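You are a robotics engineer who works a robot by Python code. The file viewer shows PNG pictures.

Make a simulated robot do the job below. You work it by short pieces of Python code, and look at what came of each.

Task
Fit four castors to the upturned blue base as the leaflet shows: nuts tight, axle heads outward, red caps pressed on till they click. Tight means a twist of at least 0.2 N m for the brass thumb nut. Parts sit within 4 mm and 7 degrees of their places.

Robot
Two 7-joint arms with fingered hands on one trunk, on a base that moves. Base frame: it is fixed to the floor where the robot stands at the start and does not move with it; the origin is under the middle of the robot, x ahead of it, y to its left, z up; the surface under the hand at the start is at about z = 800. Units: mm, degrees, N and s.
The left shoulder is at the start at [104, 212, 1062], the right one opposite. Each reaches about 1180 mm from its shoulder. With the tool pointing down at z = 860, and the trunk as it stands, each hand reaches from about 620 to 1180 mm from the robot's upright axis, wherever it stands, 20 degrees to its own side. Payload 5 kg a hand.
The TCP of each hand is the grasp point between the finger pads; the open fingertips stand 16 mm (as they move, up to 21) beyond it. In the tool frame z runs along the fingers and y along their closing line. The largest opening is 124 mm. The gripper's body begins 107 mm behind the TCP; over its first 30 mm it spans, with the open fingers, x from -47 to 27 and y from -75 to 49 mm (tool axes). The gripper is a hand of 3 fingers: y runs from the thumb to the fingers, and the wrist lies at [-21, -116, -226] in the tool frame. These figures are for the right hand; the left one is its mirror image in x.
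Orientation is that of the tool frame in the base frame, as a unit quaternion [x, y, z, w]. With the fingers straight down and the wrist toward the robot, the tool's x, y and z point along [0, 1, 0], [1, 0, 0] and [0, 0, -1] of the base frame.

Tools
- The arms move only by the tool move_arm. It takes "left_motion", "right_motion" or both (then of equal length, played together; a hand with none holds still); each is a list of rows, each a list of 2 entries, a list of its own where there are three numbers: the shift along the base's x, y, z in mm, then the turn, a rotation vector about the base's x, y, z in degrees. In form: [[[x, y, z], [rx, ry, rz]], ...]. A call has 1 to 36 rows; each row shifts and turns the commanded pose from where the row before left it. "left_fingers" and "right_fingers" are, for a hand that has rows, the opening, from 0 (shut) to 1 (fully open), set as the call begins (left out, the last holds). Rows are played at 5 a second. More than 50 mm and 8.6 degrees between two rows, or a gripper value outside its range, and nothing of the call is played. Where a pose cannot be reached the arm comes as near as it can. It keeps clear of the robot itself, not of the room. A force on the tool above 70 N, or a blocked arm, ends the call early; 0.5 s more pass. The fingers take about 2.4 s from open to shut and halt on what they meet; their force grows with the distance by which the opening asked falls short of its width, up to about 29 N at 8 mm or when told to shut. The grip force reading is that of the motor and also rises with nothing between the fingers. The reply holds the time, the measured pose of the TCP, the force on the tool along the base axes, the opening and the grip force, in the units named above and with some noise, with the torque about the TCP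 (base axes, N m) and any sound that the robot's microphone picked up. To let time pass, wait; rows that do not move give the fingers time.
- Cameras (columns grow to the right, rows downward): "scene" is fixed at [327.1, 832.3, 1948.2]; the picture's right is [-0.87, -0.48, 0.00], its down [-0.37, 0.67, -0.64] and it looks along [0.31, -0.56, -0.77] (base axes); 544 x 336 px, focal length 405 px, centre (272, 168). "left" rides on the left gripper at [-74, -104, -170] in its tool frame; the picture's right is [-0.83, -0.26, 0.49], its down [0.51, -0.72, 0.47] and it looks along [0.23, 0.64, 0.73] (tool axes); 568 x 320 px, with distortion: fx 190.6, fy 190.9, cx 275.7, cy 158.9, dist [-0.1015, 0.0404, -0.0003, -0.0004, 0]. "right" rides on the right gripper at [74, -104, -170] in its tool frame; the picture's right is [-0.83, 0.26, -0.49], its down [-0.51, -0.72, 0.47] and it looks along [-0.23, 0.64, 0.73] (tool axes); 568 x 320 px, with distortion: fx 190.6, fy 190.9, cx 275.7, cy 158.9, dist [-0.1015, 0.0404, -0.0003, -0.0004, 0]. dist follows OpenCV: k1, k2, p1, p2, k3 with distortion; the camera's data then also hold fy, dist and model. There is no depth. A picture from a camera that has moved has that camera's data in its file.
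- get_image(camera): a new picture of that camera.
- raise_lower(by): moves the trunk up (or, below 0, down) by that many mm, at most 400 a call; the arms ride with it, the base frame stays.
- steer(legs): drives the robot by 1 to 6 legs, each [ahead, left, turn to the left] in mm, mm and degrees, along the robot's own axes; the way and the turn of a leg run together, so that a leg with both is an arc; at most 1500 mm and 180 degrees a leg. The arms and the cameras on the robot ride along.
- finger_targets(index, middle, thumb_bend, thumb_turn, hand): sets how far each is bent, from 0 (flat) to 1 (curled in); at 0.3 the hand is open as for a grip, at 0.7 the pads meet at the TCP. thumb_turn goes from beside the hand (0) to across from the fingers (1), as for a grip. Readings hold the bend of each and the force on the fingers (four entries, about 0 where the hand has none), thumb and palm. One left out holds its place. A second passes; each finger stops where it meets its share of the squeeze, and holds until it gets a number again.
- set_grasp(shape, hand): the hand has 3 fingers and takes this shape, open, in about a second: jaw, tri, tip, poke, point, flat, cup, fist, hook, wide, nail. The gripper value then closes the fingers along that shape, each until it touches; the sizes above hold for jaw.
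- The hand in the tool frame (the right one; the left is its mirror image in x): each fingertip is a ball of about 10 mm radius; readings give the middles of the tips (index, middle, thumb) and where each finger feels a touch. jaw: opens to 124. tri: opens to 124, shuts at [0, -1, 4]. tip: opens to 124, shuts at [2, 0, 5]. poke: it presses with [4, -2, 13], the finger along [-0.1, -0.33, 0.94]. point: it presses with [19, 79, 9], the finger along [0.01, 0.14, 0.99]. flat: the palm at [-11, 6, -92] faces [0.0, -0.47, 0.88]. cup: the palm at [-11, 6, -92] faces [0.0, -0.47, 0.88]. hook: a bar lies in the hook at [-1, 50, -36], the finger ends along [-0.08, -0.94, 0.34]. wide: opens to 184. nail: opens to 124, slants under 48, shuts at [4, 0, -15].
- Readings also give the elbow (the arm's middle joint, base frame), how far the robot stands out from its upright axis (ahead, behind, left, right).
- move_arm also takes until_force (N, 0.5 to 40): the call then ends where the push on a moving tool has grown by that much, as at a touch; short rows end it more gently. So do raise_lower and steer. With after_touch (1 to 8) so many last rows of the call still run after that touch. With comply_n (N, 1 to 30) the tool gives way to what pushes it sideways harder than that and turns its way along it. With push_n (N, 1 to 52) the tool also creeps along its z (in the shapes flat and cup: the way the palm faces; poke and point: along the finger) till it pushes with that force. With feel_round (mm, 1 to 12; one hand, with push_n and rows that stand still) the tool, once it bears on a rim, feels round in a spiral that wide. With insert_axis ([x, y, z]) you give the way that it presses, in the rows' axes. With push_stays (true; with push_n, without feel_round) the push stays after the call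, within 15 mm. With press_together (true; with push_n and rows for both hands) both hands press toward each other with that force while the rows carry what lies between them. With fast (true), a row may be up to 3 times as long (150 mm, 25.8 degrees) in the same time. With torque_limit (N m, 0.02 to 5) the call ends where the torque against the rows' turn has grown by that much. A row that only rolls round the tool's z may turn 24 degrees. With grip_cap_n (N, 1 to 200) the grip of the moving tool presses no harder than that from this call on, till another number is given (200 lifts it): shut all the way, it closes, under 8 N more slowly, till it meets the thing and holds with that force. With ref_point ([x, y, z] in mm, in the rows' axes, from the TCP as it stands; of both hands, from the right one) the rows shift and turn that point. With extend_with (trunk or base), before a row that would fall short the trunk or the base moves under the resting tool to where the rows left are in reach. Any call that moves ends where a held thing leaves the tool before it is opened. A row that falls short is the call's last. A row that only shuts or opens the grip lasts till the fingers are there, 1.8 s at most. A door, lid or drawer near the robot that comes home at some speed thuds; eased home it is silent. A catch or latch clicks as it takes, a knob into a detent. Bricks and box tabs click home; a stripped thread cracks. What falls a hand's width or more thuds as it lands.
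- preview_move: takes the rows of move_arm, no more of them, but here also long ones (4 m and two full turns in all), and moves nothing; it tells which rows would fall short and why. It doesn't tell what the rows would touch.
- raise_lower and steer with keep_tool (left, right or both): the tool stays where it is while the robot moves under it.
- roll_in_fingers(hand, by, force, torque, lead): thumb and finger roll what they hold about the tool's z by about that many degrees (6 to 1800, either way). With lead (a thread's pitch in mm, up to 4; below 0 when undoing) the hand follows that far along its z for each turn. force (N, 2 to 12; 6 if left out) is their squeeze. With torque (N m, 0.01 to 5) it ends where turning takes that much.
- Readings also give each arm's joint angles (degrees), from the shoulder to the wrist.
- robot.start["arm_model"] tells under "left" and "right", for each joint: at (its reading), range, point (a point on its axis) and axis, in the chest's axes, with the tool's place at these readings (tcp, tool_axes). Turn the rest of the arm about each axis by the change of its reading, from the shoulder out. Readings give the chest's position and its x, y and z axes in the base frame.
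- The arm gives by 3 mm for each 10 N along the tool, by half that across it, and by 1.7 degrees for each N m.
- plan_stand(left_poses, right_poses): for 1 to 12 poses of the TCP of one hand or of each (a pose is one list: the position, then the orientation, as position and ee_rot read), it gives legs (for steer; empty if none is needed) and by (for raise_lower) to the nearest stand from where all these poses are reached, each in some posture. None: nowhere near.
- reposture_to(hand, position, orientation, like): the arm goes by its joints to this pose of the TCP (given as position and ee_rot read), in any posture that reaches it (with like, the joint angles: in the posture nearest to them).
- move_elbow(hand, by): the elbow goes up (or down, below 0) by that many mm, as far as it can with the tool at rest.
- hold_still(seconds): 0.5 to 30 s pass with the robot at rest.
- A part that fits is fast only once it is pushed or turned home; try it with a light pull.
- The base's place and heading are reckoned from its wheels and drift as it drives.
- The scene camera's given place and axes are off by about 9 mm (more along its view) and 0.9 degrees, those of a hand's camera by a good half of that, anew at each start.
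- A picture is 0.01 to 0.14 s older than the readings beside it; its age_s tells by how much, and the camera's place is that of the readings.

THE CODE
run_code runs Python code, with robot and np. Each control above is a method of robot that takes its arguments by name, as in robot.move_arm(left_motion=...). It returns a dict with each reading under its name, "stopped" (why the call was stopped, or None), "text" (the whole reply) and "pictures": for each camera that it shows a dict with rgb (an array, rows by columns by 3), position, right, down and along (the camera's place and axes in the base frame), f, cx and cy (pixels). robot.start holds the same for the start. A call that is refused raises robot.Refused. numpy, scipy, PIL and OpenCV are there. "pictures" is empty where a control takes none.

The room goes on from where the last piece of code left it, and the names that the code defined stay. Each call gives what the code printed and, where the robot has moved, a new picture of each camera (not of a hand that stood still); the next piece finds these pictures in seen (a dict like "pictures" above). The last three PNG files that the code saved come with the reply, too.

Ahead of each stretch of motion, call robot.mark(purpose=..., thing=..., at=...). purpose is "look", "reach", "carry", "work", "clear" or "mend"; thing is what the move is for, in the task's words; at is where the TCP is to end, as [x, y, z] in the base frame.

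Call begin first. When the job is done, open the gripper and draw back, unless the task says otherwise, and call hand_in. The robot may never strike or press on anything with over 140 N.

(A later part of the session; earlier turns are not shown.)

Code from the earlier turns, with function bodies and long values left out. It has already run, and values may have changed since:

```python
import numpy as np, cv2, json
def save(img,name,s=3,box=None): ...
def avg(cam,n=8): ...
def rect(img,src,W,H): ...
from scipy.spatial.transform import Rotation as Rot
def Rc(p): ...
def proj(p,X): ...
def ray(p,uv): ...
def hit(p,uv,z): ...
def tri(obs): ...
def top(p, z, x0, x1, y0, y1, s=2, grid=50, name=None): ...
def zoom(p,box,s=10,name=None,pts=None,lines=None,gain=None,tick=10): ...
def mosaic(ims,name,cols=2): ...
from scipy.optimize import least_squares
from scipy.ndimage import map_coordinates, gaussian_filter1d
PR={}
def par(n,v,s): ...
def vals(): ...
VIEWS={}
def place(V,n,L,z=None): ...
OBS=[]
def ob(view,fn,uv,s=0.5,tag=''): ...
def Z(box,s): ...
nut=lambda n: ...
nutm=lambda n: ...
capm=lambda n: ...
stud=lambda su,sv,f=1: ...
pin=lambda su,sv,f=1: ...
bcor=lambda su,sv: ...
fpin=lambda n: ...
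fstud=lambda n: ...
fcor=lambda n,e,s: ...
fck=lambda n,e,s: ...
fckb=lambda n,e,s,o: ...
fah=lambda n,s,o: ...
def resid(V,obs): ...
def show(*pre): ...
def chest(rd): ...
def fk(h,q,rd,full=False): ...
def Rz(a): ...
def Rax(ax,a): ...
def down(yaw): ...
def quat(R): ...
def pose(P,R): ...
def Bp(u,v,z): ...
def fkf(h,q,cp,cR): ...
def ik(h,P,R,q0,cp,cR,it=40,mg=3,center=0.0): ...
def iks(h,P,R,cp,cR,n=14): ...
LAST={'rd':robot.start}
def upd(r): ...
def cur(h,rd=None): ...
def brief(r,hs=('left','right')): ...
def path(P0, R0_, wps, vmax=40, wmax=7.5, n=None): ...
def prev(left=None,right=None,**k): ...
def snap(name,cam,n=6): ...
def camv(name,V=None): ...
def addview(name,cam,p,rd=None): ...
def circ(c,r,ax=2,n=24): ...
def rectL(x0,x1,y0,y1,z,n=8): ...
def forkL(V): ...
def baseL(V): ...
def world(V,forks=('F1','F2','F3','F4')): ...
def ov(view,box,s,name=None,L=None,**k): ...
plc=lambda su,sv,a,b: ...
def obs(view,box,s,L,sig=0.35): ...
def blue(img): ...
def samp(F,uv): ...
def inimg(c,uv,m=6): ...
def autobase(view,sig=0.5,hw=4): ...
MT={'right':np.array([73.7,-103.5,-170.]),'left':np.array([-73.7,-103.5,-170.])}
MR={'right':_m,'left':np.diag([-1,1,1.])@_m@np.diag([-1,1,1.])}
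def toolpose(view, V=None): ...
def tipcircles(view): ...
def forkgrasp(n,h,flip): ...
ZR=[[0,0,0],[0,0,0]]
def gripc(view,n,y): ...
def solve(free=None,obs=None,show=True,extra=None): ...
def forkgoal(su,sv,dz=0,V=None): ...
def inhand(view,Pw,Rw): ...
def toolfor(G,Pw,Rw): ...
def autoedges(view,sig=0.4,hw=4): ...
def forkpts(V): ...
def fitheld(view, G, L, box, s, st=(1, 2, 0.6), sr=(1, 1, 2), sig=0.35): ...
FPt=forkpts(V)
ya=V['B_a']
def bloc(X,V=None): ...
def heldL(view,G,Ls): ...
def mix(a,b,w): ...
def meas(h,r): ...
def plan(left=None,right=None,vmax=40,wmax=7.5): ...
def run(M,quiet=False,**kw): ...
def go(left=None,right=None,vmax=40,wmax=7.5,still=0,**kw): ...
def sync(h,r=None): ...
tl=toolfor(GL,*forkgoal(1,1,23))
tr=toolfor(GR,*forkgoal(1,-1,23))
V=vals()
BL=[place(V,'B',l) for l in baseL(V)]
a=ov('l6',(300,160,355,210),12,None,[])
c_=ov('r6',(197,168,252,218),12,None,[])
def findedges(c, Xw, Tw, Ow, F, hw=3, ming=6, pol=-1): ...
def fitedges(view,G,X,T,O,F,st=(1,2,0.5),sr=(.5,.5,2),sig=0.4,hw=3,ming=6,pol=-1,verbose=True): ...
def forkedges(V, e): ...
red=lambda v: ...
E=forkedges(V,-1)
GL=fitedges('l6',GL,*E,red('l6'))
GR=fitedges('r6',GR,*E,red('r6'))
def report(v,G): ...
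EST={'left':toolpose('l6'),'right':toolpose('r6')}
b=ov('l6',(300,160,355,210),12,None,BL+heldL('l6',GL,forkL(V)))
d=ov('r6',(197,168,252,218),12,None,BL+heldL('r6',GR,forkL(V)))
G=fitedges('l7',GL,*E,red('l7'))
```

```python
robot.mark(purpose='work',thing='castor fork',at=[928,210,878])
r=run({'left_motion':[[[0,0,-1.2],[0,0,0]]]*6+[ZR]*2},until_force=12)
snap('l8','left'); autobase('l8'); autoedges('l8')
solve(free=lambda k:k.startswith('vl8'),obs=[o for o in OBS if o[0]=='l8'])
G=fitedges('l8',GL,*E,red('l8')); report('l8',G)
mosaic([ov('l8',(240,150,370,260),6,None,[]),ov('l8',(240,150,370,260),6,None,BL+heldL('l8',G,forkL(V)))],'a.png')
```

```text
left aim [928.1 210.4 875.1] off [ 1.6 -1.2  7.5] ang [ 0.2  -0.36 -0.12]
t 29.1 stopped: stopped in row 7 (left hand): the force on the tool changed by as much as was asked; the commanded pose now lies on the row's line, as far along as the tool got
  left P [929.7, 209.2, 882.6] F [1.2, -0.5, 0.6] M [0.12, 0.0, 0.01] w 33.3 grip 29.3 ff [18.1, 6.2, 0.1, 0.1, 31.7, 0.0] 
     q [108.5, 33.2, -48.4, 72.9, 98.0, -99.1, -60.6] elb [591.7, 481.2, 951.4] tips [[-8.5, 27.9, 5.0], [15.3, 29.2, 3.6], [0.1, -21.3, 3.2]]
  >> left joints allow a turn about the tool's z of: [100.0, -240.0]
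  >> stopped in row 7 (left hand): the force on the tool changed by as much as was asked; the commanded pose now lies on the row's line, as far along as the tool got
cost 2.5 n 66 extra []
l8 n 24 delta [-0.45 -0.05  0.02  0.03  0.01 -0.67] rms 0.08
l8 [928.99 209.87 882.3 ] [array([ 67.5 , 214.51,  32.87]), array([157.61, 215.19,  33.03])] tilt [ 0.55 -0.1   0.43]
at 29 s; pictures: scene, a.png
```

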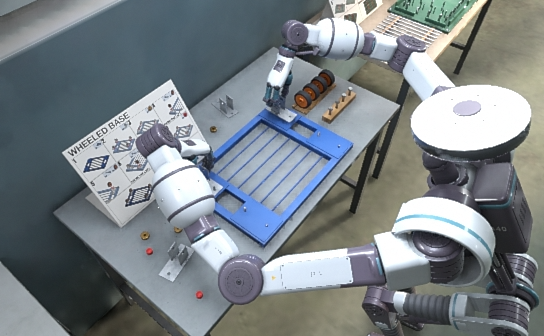

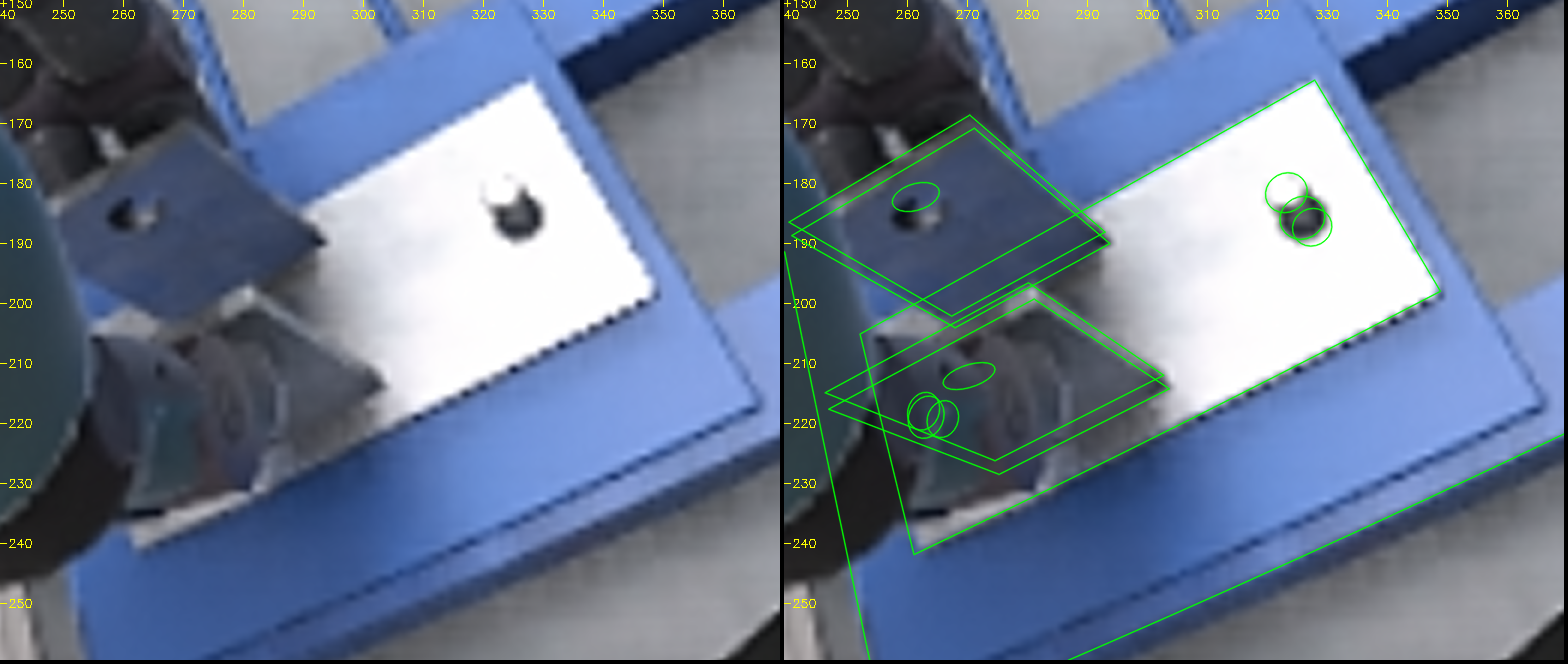

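```python
robot.mark(purpose='carry',thing='castor fork',at=toolfor(GR,*forkgoal(1,-1,0))[0].tolist())
r=go(right=[toolfor(GR,*forkgoal(1,-1,21.5)),toolfor(GR,*forkgoal(1,-1,-5))],vmax=2.5,wmax=0.8,until_force=10,still=2)
print('goal z',toolfor(GR,*forkgoal(1,-1,0))[0])
def locate(name,cam):
    snap(name,cam); n=(int(autobase(name)),autoedges(name))
    solve(free=lambda k:k.startswith('v'+name+'_'),obs=[o for o in OBS if o[0]==name],show=False) if sum(n) else None
    print(name,n,[round(PR[f'v{name}_t{i}'][0],2) for i in range(3)])
locate('r7','right')
G=fitedges('r7',GR,*E,red('r7')); report('r7',G)
mosaic([ov('r7',(175,155,305,265),6,None,[]),ov('r7',(175,155,305,265),6,None,BL+heldL('r7',G,forkL(V)))],'a.png')
```

```text
right aim [ 856.18 -215.39  875.36] off [0.32 1.89 7.34] ang [ 0.17 -0.2   0.18]
t 32.3 stopped: stopped in row 13 (right hand): the force on the tool changed by as much as was asked; the commanded pose now lies on the row's line, as far along as the tool got
  right P [856.5, -213.5, 882.7] F [0.9, -0.1, -1.2] M [0.02, 0.03, 0.0] w 31.7 grip 28.8 ff [17.5, 8.0, 0.1, 0.0, 33.2, 0.1] 
     q [116.2, 55.1, -68.3, 93.2, 109.4, -77.2, -44.3] elb [491.5, -553.0, 1018.7] tips [[7.6, 25.0, 4.5], [-14.1, 26.0, 3.1], [-0.1, -23.9, 2.9]]
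  >> right joints allow a turn about the tool's z of: [210.0, -130.0]
  >> stopped in row 13 (right hand): the force on the tool changed by as much as was asked; the commanded pose now lies on the row's line, as far along as the tool got
goal z [ 856.18 -215.39  880.36]
r7 (60, 11) [np.float64(0.29), np.float64(-0.27), np.float64(-0.55)]
r7 n 24 delta [ 0.63  0.19  0.12  0.19 -0.12  0.24] rms 0.06
r7 [ 856.15 -215.45  883.83] [array([  66.41, -214.19,   32.22]), array([ 156.52, -214.42,   32.66])] tilt [-0.15 -0.28 -0.15]
at 32 s; pictures: scene, right, a.png
```

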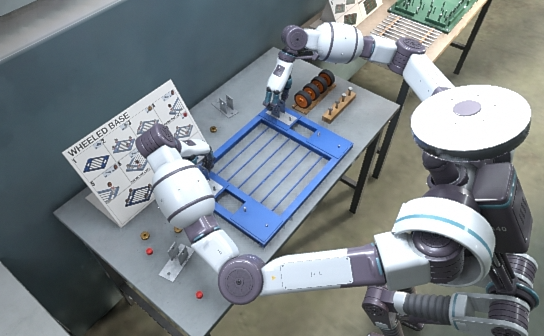

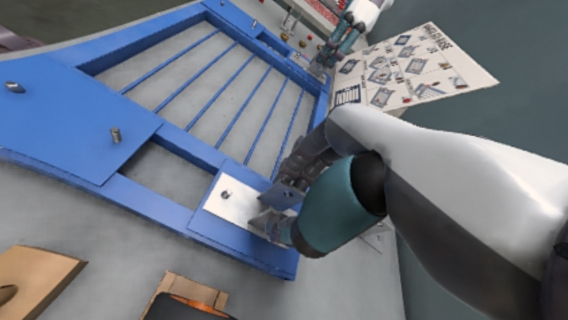

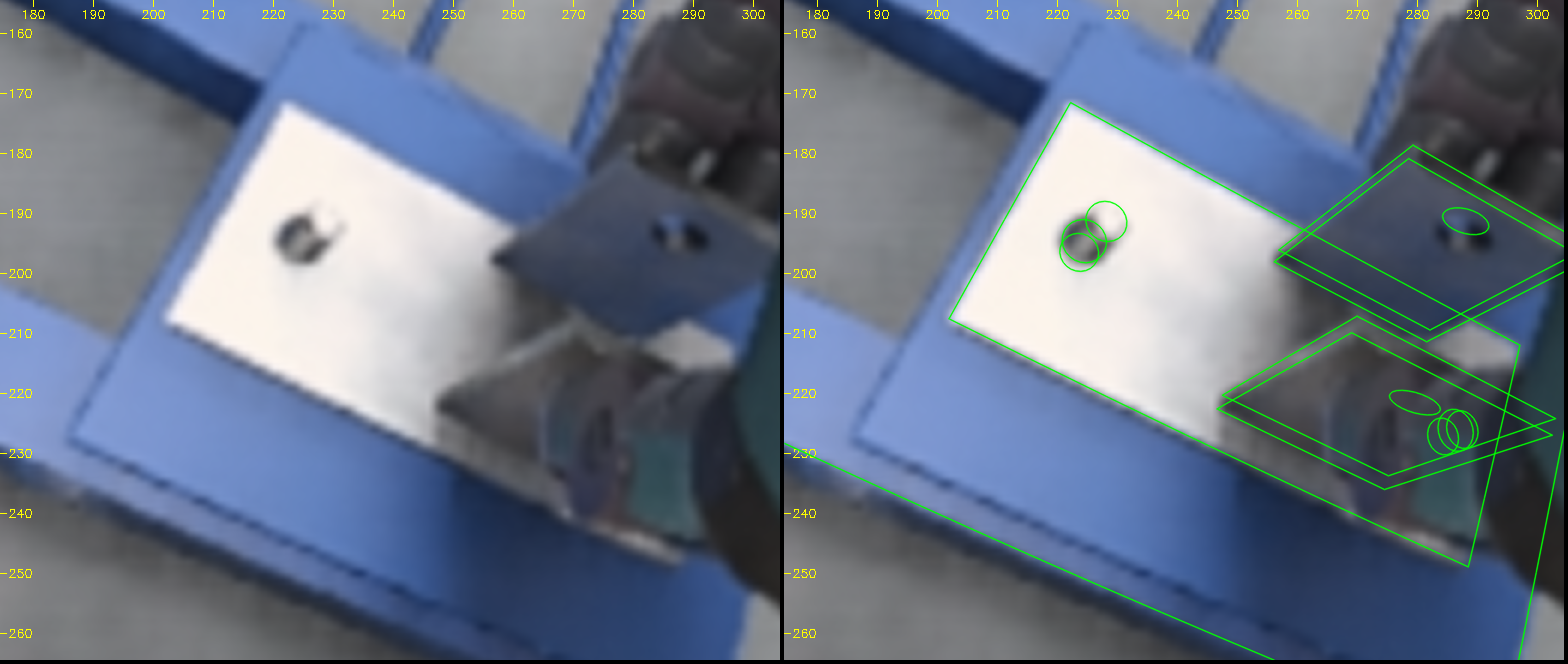

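```python
robot.mark(purpose='clear',thing='castor fork',at=(EST['left'][0]+[0,0,70]).tolist())
r=run({'left_motion':[ZR],'right_motion':[ZR]},left_fingers=0.52,right_fingers=0.52)
locate('l9','left'); locate('r9','right')
par('FZ',2,3)
def forkon(su,sv): 
    def f(L,V):
        P,R=forkgoal(su,sv,V['FZ'],V); return P+np.atleast_2d(np.array(L,float))@R.T
    return f
V=vals()
mosaic([ov('l9',(240,150,370,260),6,None,[]),ov('l9',(240,150,370,260),6,None,BL+[forkon(1,1)(l,V) for l in forkL(V)]),ov('r9',(175,155,305,265),6,None,[]),ov('r9',(175,155,305,265),6,None,BL+[forkon(1,-1)(l,V) for l in forkL(V)])],'a.png')
mosaic([ov('l9',(195,45,265,95),12,None,[]),ov('r9',(285,45,355,95),12,None,[])],'b.png')
```

```text
left aim [929.7 209.2 882.6] off [-0.3  1.9 -0.7] ang [-0.22  0.13  0.  ]
right aim [ 856.5 -213.5  882.7] off [-1.5  0.2 -2.1] ang [0. 0. 0.]
t 34.7 stopped: None
  left P [929.4, 211.1, 881.9] F [0.7, 0.6, -0.2] M [-0.01, 0.04, -0.01] w 63.9 grip 0.1 ff [0.1, 0.0, 0.0, 0.1, 0.0, 0.0] 
     q [108.5, 33.1, -48.3, 72.6, 98.0, -99.1, -60.8] elb [591.5, 481.2, 949.8] tips [[-7.8, 41.9, 4.8], [14.8, 42.3, 5.5], [-1.1, -44.6, 2.9]]
  right P [855.0, -213.3, 880.6] F [-0.1, 0.5, -0.7] M [0.01, -0.02, 0.0] w 64.2 grip 0.1 ff [0.0, 0.0, 0.0, 0.0, 0.0, 0.0] 
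     q [116.0, 55.1, -68.3, 93.3, 109.3, -77.1, -44.3] elb [491.4, -552.5, 1013.7] tips [[7.8, 42.3, 4.8], [-15.5, 41.4, 4.8], [0.2, -44.4, 3.4]]
  >> left joints allow a turn about the tool's z of: [100.0, -240.0]
  >> right joints allow a turn about the tool's z of: [210.0, -130.0]
l9 (56, 11) [np.float64(0.28), np.float64(-0.62), np.float64(0.06)]
r9 (62, 11) [np.float64(-0.53), np.float64(-0.07), np.float64(-0.0)]
at 35 s; pictures: scene, right, left, a.png, b.png
```

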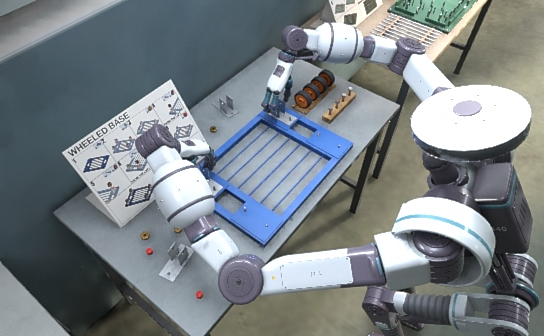

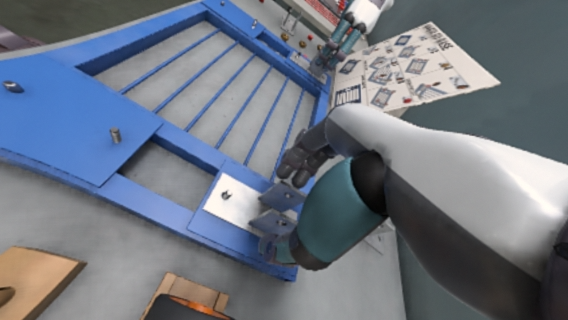

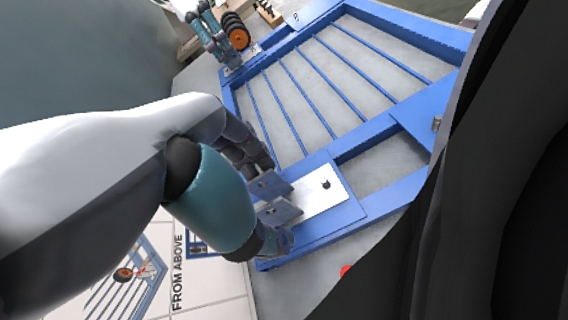

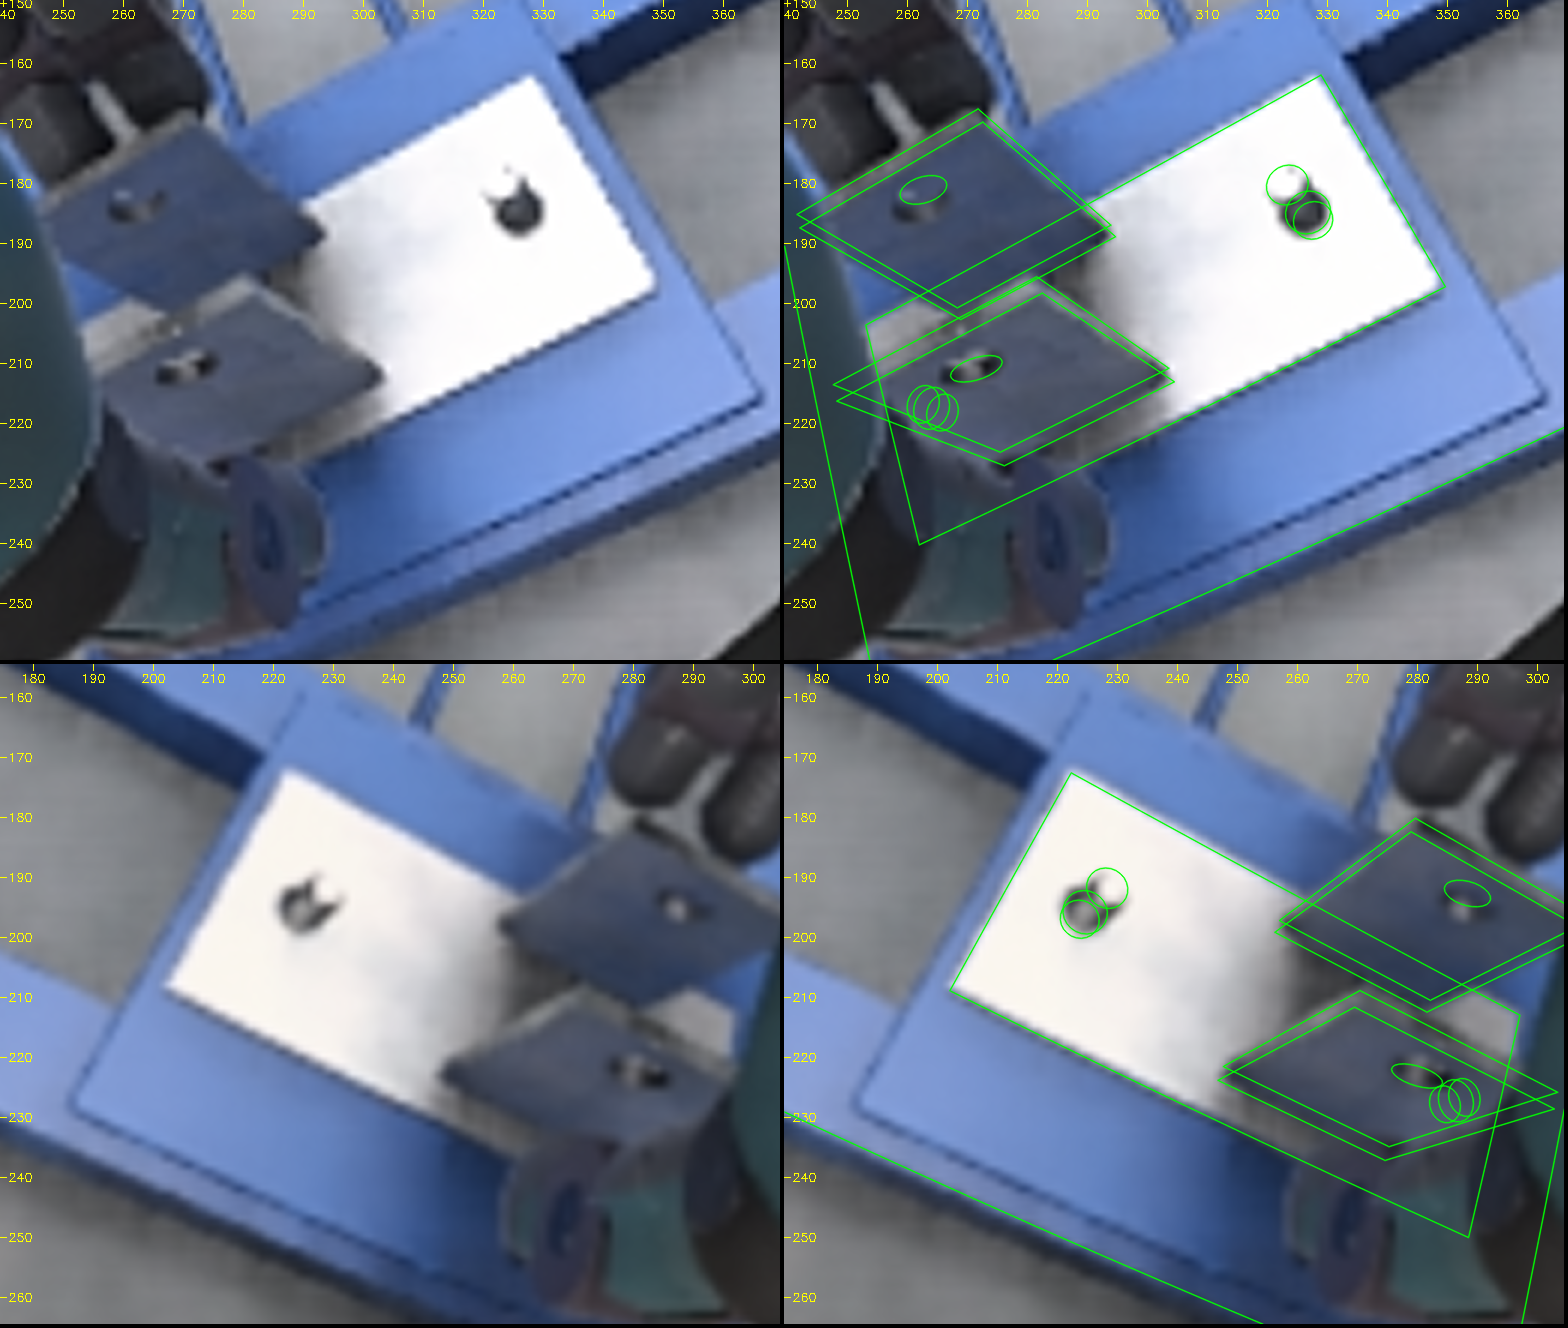

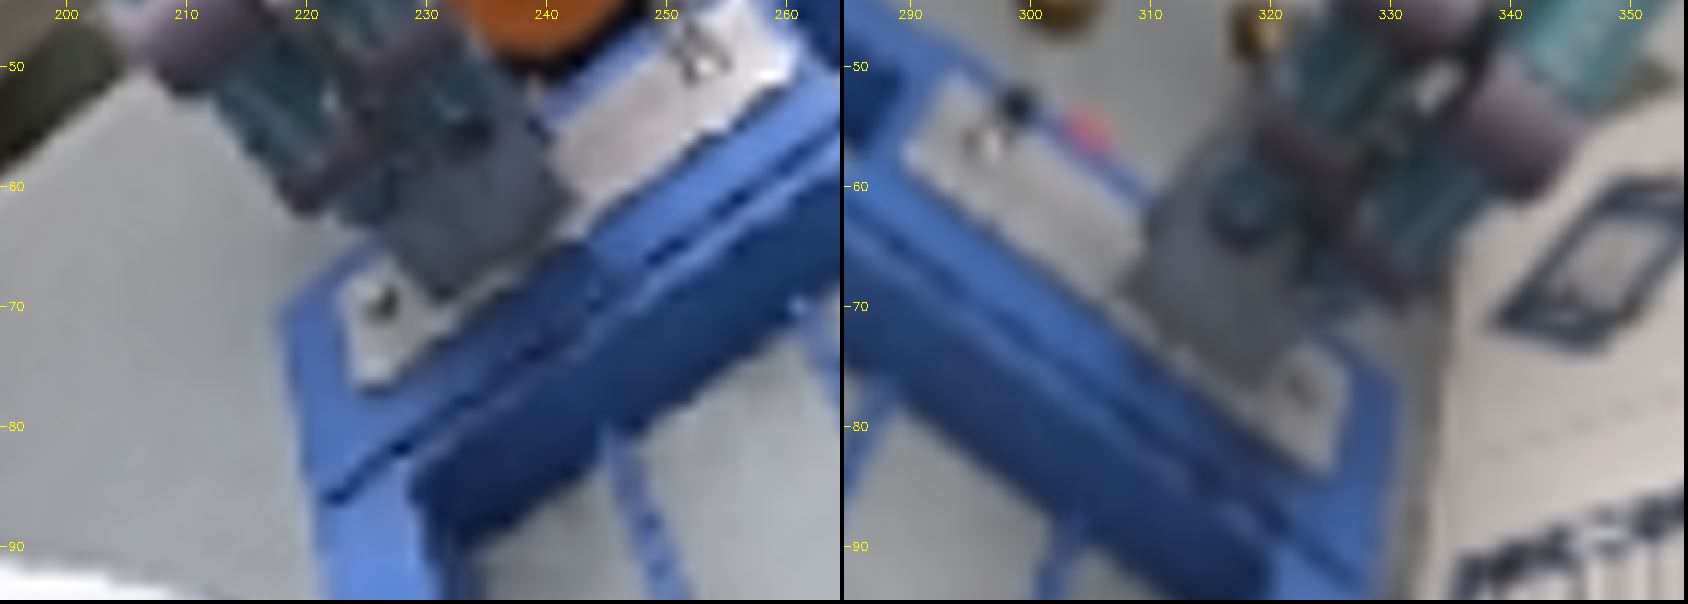

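```python
PR['FT'][1:]=[4,0.1]; PR['CT'][1:]=[4,0.25]; PR['BH'][1:]=[25,0.5]; PR['PT'][1:]=[3,0.3]; PR['FZ'][:]=[0,0,0.01]
OBS[:]=[o for o in OBS if not (o[0]=='l0' and o[5]=='F1c' and abs(o[2][0,1]-298)<1.5)]
OBS[:]=[o for o in OBS if o[0] not in ('l8','l7','r7')]
solve(); show('zt','B','F','C','N','S','P','left','right','A','K')
V=vals(); FPt=forkpts(V); ya=V['B_a']; U=Rz(ya)[:,0]; Vv=Rz(ya)[:,1]; BL=[place(V,'B',l) for l in baseL(V)]
EST={'left':toolpose('l9'),'right':toolpose('r9')}
def forkgrasp(n,h,flip):
    R=down(V[n+'_a']+flip); P=np.array([V[n+'_x'],V[n+'_y'],V['zt']+45])-R[:,0]*(2 if h=='left' else -2)
    return P,R
gl=forkgrasp('F2','left',90); gr=forkgrasp('F3','right',-90)
Pl,Rl=EST['left']; Pr,Rr=EST['right']
WL=[(Pl+[0,0,45],Rl),(Pl+[-15,40,75],Rz(14)@Rl),(gl[0]+[5,-25,75],Rz(-10)@gl[1]),(gl[0]+[0,0,40],gl[1]),gl]
WR=[(Pr+[0,0,45],Rr),(Pr+[40,10,70],Rr),(gr[0]+[-25,-5,75],gr[1]),(gr[0]+[0,0,40],gr[1]),gr]
prev(left=WL,right=WR)
```

```text
cost 157.7 n 1172 extra [[0.6], [1.2]]
big l2 F1k [-1.12 -0.63]
left_t0=-1.23±1.32; left_r0=0.53±0.05; left_t1=-1.30±1.31; left_r1=-0.58±0.06; left_t2=5.78±1.93; left_r2=-0.34±0.05; right_t0=-0.28±1.34; right_r0=0.29±0.06; right_t1=-7.94±1.30; right_r1=-0.26±0.07; right_t2=2.33±1.93; right_r2=-0.12±0.06; zt=806.74±2.66; B_x=772.86±0.24; B_y=15.56±0.25; B_a=-9.35±0.05; F1_x=723.45±0.47; F1_y=430.87±0.47; F1_a=91.56±0.18; F2_x=838.49±0.59; F2_y=466.00±0.56; F2_a=-87.85±0.36; F3_x=1068.82±0.43; F3_y=-163.03±0.38; F3_a=160.74±0.14; F4_x=1002.99±0.41; F4_y=-348.81±0.48; F4_a=212.66±0.23; BU=189.63±0.23; BV=269.41±0.26; BH=24.75±0.34; PT=3.19±0.22; SU=67.04±0.20; SV=214.55±0.23; PU=156.90±0.24; SH=19.56±0.44; PH=8.22±0.46; FT=3.97±0.10; FW=25.90±0.14; FP=32.13±0.31; FS=57.95±0.27; FE1=42.94±0.26; FE2=73.76±0.22; CW=19.79±0.10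; CH=62.88±0.32; CO=18.89±0.12; CT=3.57±0.19; AH=50.48±0.58; NH=12.62±0.82; KH=12.42±1.49; N1_x=836.08±0.75; N1_y=353.90±0.49; N2_x=903.54±0.94; N2_y=388.30±0.58; N3_x=981.37±1.25; N3_y=459.44±0.82; N4_x=1051.78±1.36; N4_y=-36.15±1.05; C1_x=912.60±0.88; C1_y=303.02±0.56; C2_x=980.69±1.04; C2_y=349.21±0.63; C3_x=933.54±1.92; C3_y=494.64±1.67; C4_x=718.26±1.67; C4_y=534.47±1.55; PLU0=45.42±0.29; PLU1=185.16±0.31; PLV0=165.26±0.36; PLV1=264.03±0.29; BSP=50.01±0.08; BZ=3.13±0.45; FZ=0.00±0.01
18 rows; every row is in reach
left fingertips at the last pose, as now bent (base frame): [[880.0, 457.0, 847.0], [879.0, 480.0, 847.0], [794.0, 461.0, 849.0]]
right fingertips at the last pose, as now bent (base frame): [[1073.0, -120.0, 845.0], [1095.0, -128.0, 845.0], [1052.0, -204.0, 847.0]]
at 35 s; pictures: scene
```

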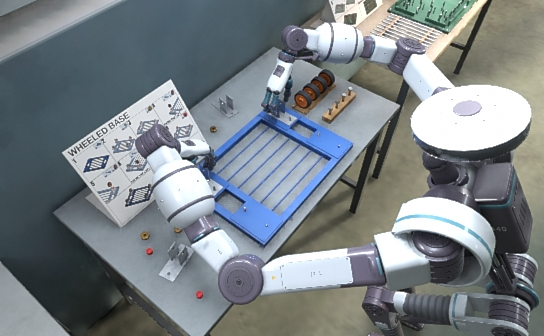

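```python
robot.mark(purpose='reach',thing='castor fork',at=gl[0].tolist())
r=go(left=WL[:-1],right=WR[:-1])
if not r['stopped'] and r['right_elbow'][2]>975 and r['left_elbow'][2]>930:
    r=go(left=[gl],right=[gr],vmax=16)
snap('l10','left'); snap('r10','right')
W_=world(V,('F2','F3'))
mosaic([ov('l10',(235,140,345,260),7,None,[]),ov('l10',(235,140,345,260),7,None,W_),ov('r10',(205,145,315,265),7,None,[]),ov('r10',(205,145,315,265),7,None,W_)],'a.png')
```

```text
left aim [838.56 464.   891.74] off [-1.26 -4.8   0.56] ang [ 0.16  0.33 -0.04]
right aim [1066.93 -162.37  891.74] off [ 0.47 -0.43 -1.94] ang [-0.26  0.51 -0.08]
t 38.5 stopped: None
  left P [837.3, 459.2, 892.3] F [-0.2, 0.0, -0.3] M [0.01, 0.02, -0.02] w 63.9 grip 0.2 ff [0.0, 0.0, 0.0, 0.0, 0.1, 0.0] 
     q [93.1, 71.1, -42.2, 110.9, 63.9, -77.7, 35.4] elb [353.7, 684.1, 989.2] tips [[-7.8, 41.9, 4.8], [14.8, 42.3, 5.5], [-1.1, -44.6, 2.9]]
  right P [1067.4, -162.8, 889.8] F [0.5, -0.9, 0.2] M [-0.02, 0.02, 0.02] w 64.2 grip 0.1 ff [0.0, 0.1, 0.1, 0.0, 0.0, 0.1] 
     q [122.5, 29.3, -69.7, 50.3, 103.9, -78.0, -51.8] elb [625.7, -385.3, 1039.6] tips [[7.8, 42.3, 4.8], [-15.5, 41.4, 4.8], [0.2, -44.4, 3.4]]
  >> left joints allow a turn about the tool's z of: [200.0, -140.0]
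  >> right joints allow a turn about the tool's z of: [190.0, -30.0]
left aim [838.56 464.   851.74] off [-0.26  4.8  -0.14] ang [ 0.09 -0.24 -0.2 ]
right aim [1066.93 -162.37  851.74] off [ 1.67 -0.23 -1.84] ang [ 0.    0.   -0.08]
t 39.8 stopped: None
  left P [838.3, 468.8, 851.6] F [-0.4, 0.2, 0.3] M [0.03, -0.03, -0.01] w 63.9 grip 0.0 ff [0.0, 0.1, 0.1, 0.0, 0.0, 0.0] 
     q [88.7, 72.5, -42.8, 110.9, 61.9, -72.3, 35.8] elb [339.4, 689.8, 978.0] tips [[-7.8, 41.9, 4.8], [14.8, 42.3, 5.5], [-1.1, -44.6, 2.9]]
  right P [1068.6, -162.6, 849.9] F [-0.4, 0.8, 0.0] M [-0.03, -0.03, 0.02] w 64.2 grip 0.0 ff [0.1, 0.1, 0.0, 0.0, 0.0, 0.1] 
     q [119.5, 29.6, -68.9, 51.0, 102.9, -75.7, -53.1] elb [623.0, -389.5, 1021.0] tips [[7.8, 42.3, 4.8], [-15.5, 41.4, 4.8], [0.2, -44.4, 3.4]]
  >> left joints allow a turn about the tool's z of: [200.0, -140.0]
  >> right joints allow a turn about the tool's z of: [190.0, -30.0]
at 40 s; pictures: scene, right, left, a.png
```

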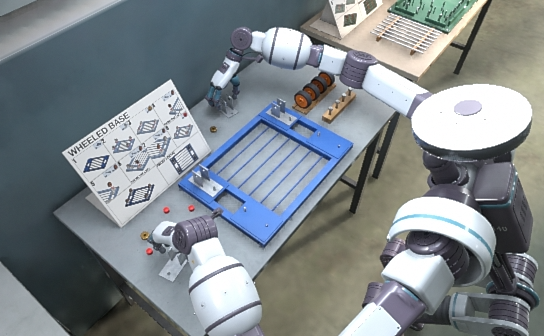

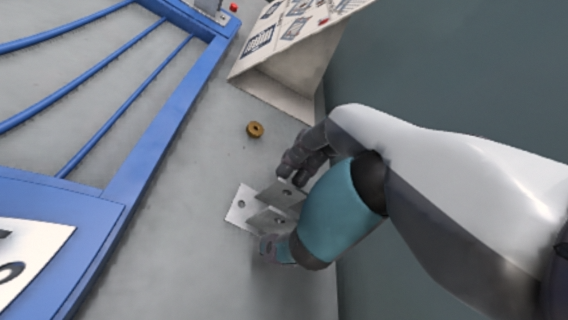

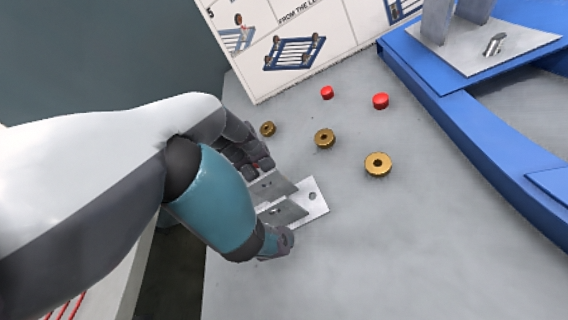

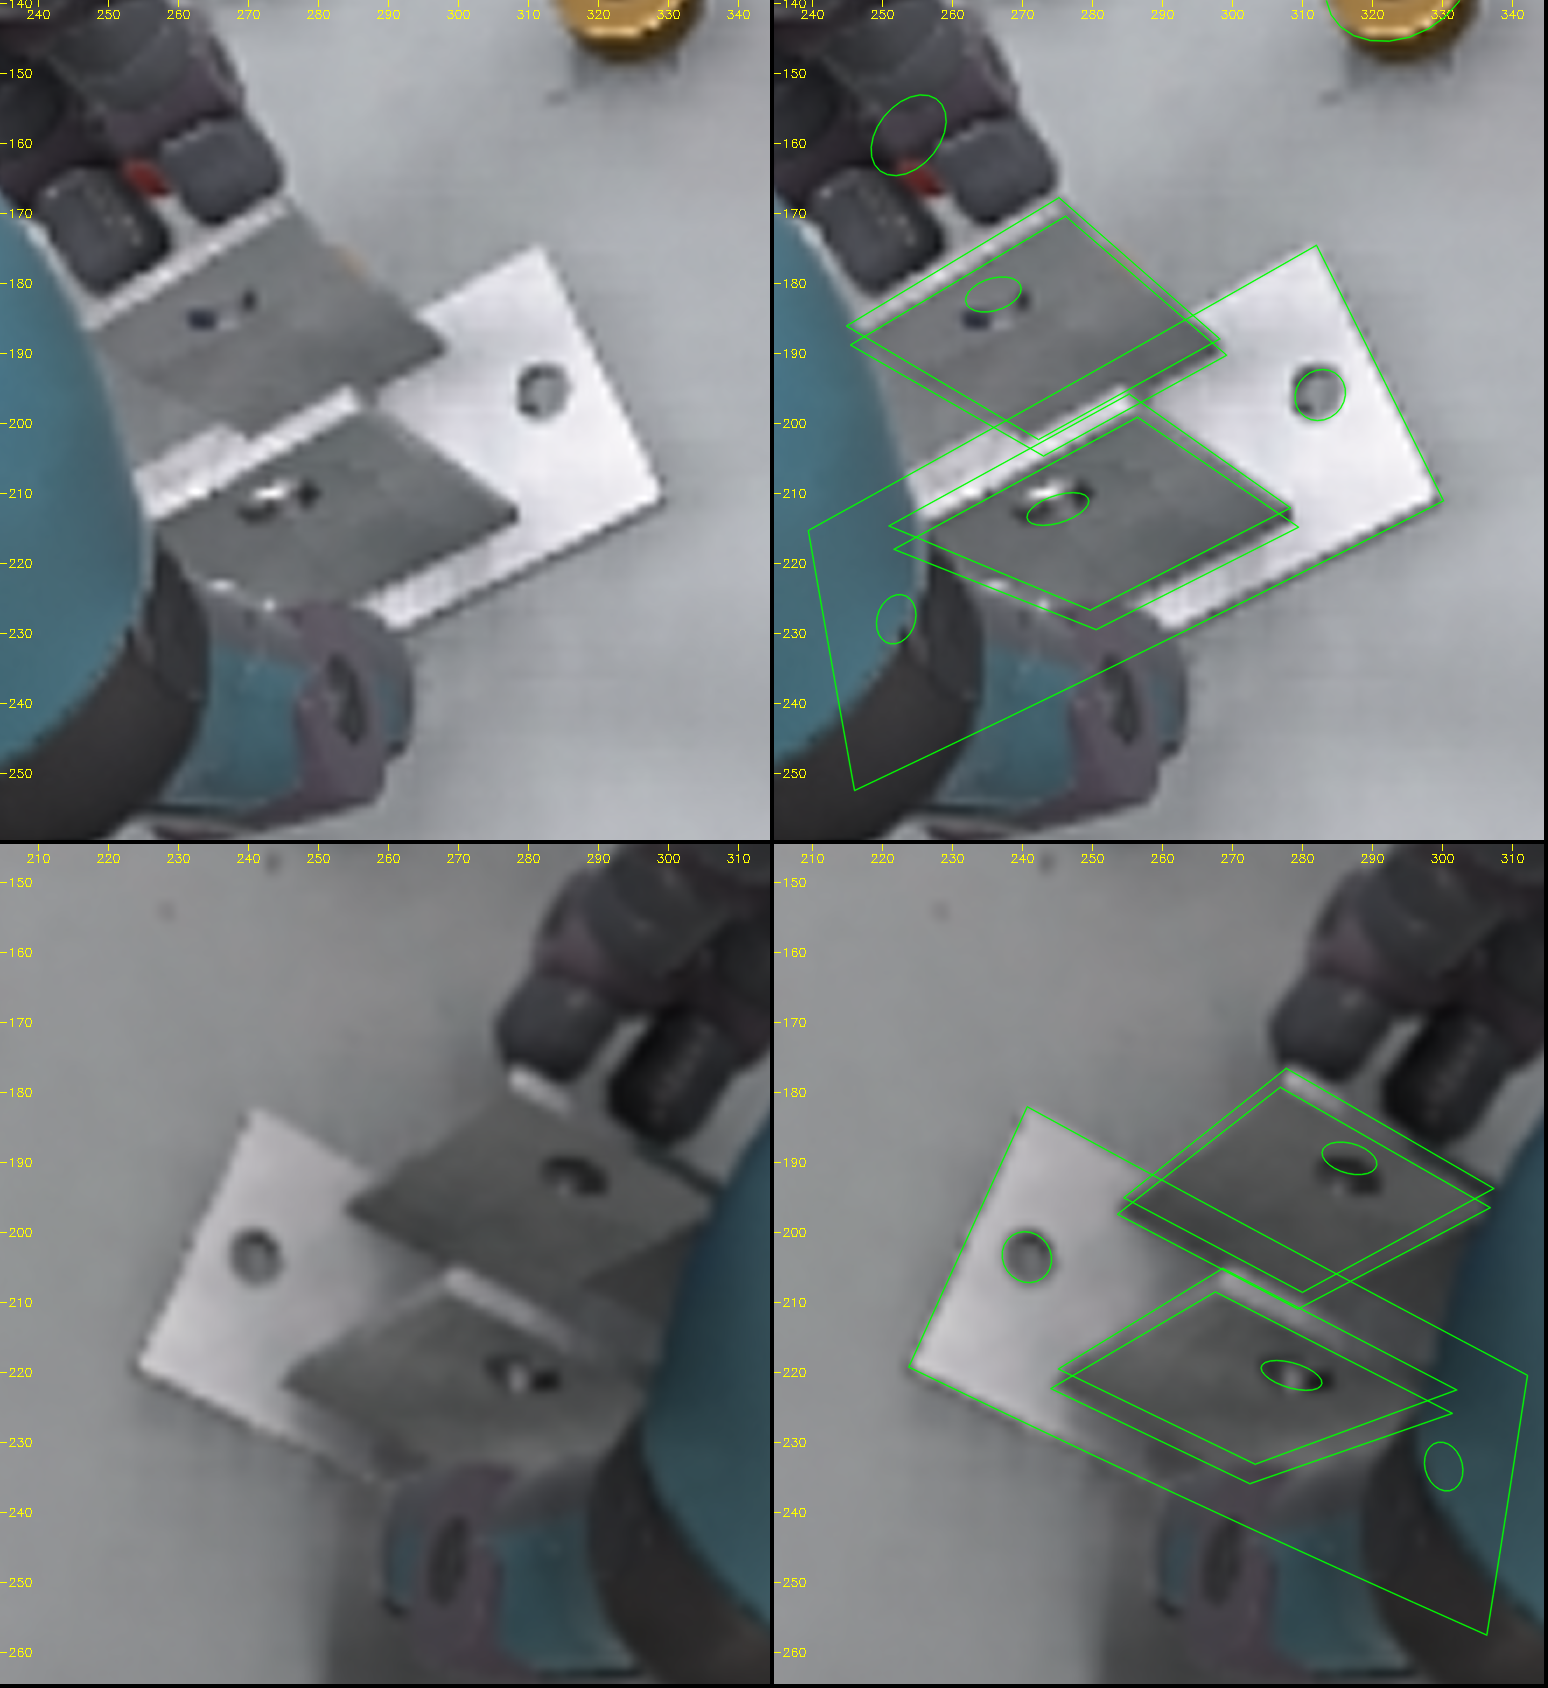

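```python
def run(M,quiet=False,**kw):
    N=len(list(M.values())[0])
    for i in range(0,N,36):
        m={k:v[i:i+36] for k,v in M.items()}
        r=upd(robot.move_arm(**m,**kw))
        for k,rows in m.items():
            h=k[:-7]; P,R=EST[h]
            for a,b in rows: P=P+a; R=Rot.from_rotvec(np.radians(b)).as_matrix()@R
            pc=robot.get_image(camera=h)['pictures'][h]; Rt=Rc(pc).T@MR[h]; ms=(pc['position']-Rt@MT[h],Rt); m2=cur(h,r)
            free=not r['stopped'] and not any(x in kw for x in('push_n','comply_n','ref_point')) and np.linalg.norm(ms[0]-P)<12
            EST[h]=mix((P,R),ms,0.25) if free else mix(ms,m2,0.5)
            if not quiet: print(h,'aim',P,'off',m2[0]-P,'cam off',ms[0]-P,'ang',np.degrees(Rot.from_matrix(ms[1]@R.T).as_rotvec()))
        if r['stopped']: break
    if not quiet: brief(r,[k[:-7] for k in M])
    return r
EST={'left':toolpose('l10'),'right':toolpose('r10')}
GL0=inhand('l10',place(V,'F2',[0,0,0])[0],Rz(V['F2_a'])); GR0=inhand('r10',place(V,'F3',[0,0,0])[0],Rz(V['F3_a']))
E2=forkedges(V,1)
GL0=fitedges('l10',GL0,*E2,red('l10'),st=(1,1,0.3),sr=(.1,.1,1)); GR0=fitedges('r10',GR0,*E2,red('r10'),st=(1,1,0.3),sr=(.1,.1,1)); print(GL0[0],GR0[0])
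dx=2-GL0[0][0]; d=-EST['left'][1][:,0]*dx; GL0=(GL0[0]+[dx,0,0],GL0[1])
r=run({'left_motion':[[(d*0.6).tolist(),[0,0,0]],[(d*0.4).tolist(),[0,0,0]]]+[ZR]*7,'right_motion':[ZR]*9},left_fingers=0.0,right_fingers=0.0)
```

```text
l10 n 16 delta [ 0.51  0.9   0.06  0.02  0.   -0.06] rms 0.14
r10 n 16 delta [-0.58  0.07  0.04  0.01 -0.    0.05] rms 0.14
[-2.18  0.46 44.87] [-1.35 -0.55 44.67]
left aim [838.73 464.48 851.55] off [-1.73 -0.98  0.25] cam off [-1.42  0.76 -0.35] ang [-0.09  0.13 -0.09]
right aim [1068.23 -162.23  851.36] off [ 0.07 -0.57 -1.16] cam off [-0.29 -0.25  0.27] ang [-0.11  0.05  0.03]
t 42.1 stopped: None
  left P [837.0, 463.5, 851.8] F [0.3, -0.5, 2.5] M [0.03, 0.08, 0.02] w 29.3 grip 28.9 ff [17.2, 10.2, 0.0, 0.0, 26.9, 0.0] 
     q [88.9, 72.0, -42.8, 111.0, 61.7, -72.8, 36.2] elb [337.7, 689.6, 981.3] tips [[-7.8, 23.8, 5.0], [15.8, 24.3, 4.3], [0.9, -27.9, 2.9]]
  right P [1068.3, -162.8, 850.2] F [-0.2, 1.1, 0.6] M [-0.03, 0.03, 0.07] w 31.3 grip 28.8 ff [16.5, 9.7, 0.0, 0.1, 25.9, 0.0] 
     q [119.5, 29.6, -69.0, 50.9, 102.8, -75.8, -53.1] elb [623.0, -389.5, 1021.0] tips [[8.7, 24.7, 5.8], [-15.2, 24.3, 4.7], [0.8, -27.1, 2.6]]
  >> left joints allow a turn about the tool's z of: [200.0, -140.0]
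  >> right joints allow a turn about the tool's z of: [190.0, -30.0]
at 42 s; pictures: scene, right, left
```

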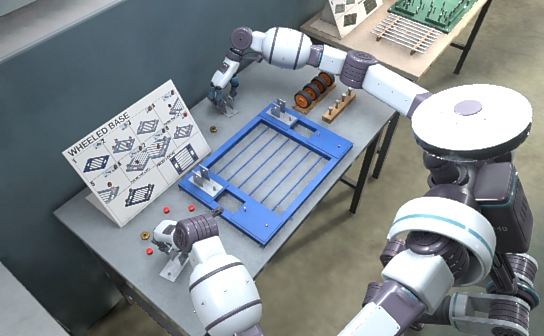

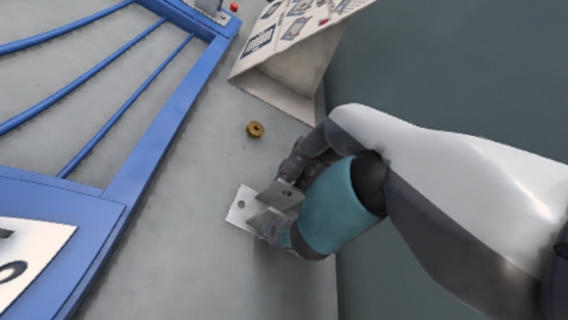

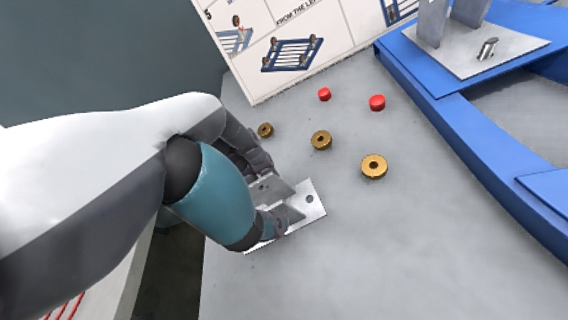

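```python
GL0=(GL0[0]+[0,-1.5,0.8],GL0[1]); GR0=(GR0[0]+[0,-1.5,0.8],GR0[1])
tl=toolfor(GL0,*forkgoal(-1,1,27)); tr=toolfor(GR0,*forkgoal(-1,-1,27))
Pl,Rl=EST['left']; Pr,Rr=EST['right']
WL=[(Pl+[0,0,35],Rl),(Pl+[-20,-30,85],Rz(-15)@Rl),(tl[0]+[10,15,25],Rz(8)@tl[1]),tl]
WR=[(Pr+[0,0,45],Rr),(Pr+[-70,10,120],Rr),(tr[0]+[130,15,68],tr[1]),(tr[0]+[15,0,28],tr[1]),tr]
prev(left=WL,right=WR)
robot.mark(purpose='carry',thing='castor fork',at=toolfor(GL0,*forkgoal(-1,1,0))[0].tolist())
r=go(left=WL,right=WR,still=1)
locate('l11','left'); locate('r11','right')
GL=fitedges('l11',GL0,*E2,red('l11')); GR=fitedges('r11',GR0,*E2,red('r11'))
report('l11',GL); report('r11',GR)
mosaic([ov('l11',(235,140,345,260),7,None,[]),ov('l11',(235,140,345,260),7,None,BL+heldL('l11',GL,forkL(V))),ov('r11',(205,145,315,265),7,None,[]),ov('r11',(205,145,315,265),7,None,BL+heldL('r11',GR,forkL(V)))],'a.png')
```

```text
17 rows; every row is in reach
left fingertips at the last pose, as now bent (base frame): [[671.0, 224.0, 903.0], [694.0, 220.0, 903.0], [687.0, 274.0, 905.0]]
right fingertips at the last pose, as now bent (base frame): [[608.0, -149.0, 902.0], [632.0, -152.0, 902.0], [608.0, -200.0, 904.0]]
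left aim [682.37 247.14 907.35] off [0.43 0.56 0.35] cam off [ 0.77 -0.16 -0.86] ang [0.35 0.   0.18]
right aim [ 613.71 -173.66  907.14] off [-0.51  3.36 -0.54] cam off [-1.01  1.36  1.78] ang [ 0.09 -0.   -0.06]
t 45.9 stopped: None
  left P [682.8, 247.7, 907.7] F [-0.6, -0.9, -2.1] M [0.01, 0.01, 0.01] w 28.7 grip 29.4 ff [16.8, 9.1, 0.1, 0.0, 29.4, 0.0] 
     q [95.0, 58.3, -40.2, 116.2, 111.4, -90.2, -43.5] elb [435.0, 635.0, 942.8] tips [[-8.8, 22.9, 4.5], [15.8, 24.3, 4.3], [-0.3, -27.7, 3.3]]
  right P [613.2, -170.3, 906.6] F [0.8, 0.6, -3.5] M [0.0, 0.03, 0.02] w 30.2 grip 28.8 ff [16.1, 8.7, 0.0, 0.0, 28.6, 0.1] 
     q [113.8, 74.7, -64.7, 132.2, 110.5, -67.3, -24.6] elb [354.0, -633.9, 1040.6] tips [[7.5, 23.7, 5.2], [-16.2, 23.5, 4.7], [0.8, -27.1, 2.6]]
  >> left joints allow a turn about the tool's z of: [140.0, -200.0]
  >> right joints allow a turn about the tool's z of: [40.0, -170.0]
l11 (16, 12) [np.float64(-0.55), np.float64(0.33), np.float64(-0.54)]
r11 (16, 11) [np.float64(0.13), np.float64(-0.26), np.float64(0.3)]
l11 n 16 delta [-0.59  0.76 -0.35 -0.8  -0.14 -0.92] rms 0.18
r11 n 16 delta [ 0.5   2.18 -0.47 -1.03  0.21  1.56] rms 0.2
l11 [683.91 247.32 907.08] [array([-66.05, 215.66,  58.83]), array([-156.11,  213.9 ,   59.08])] tilt [  -0.24   -0.73 -178.88]
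r11 [ 612.81 -171.89  908.9 ] [array([ -68.62, -212.4 ,   60.9 ]), array([-158.67, -209.86,   61.27])] tilt [  0.35  -1.76 178.37]
at 46 s; pictures: scene, right, left, a.png
```

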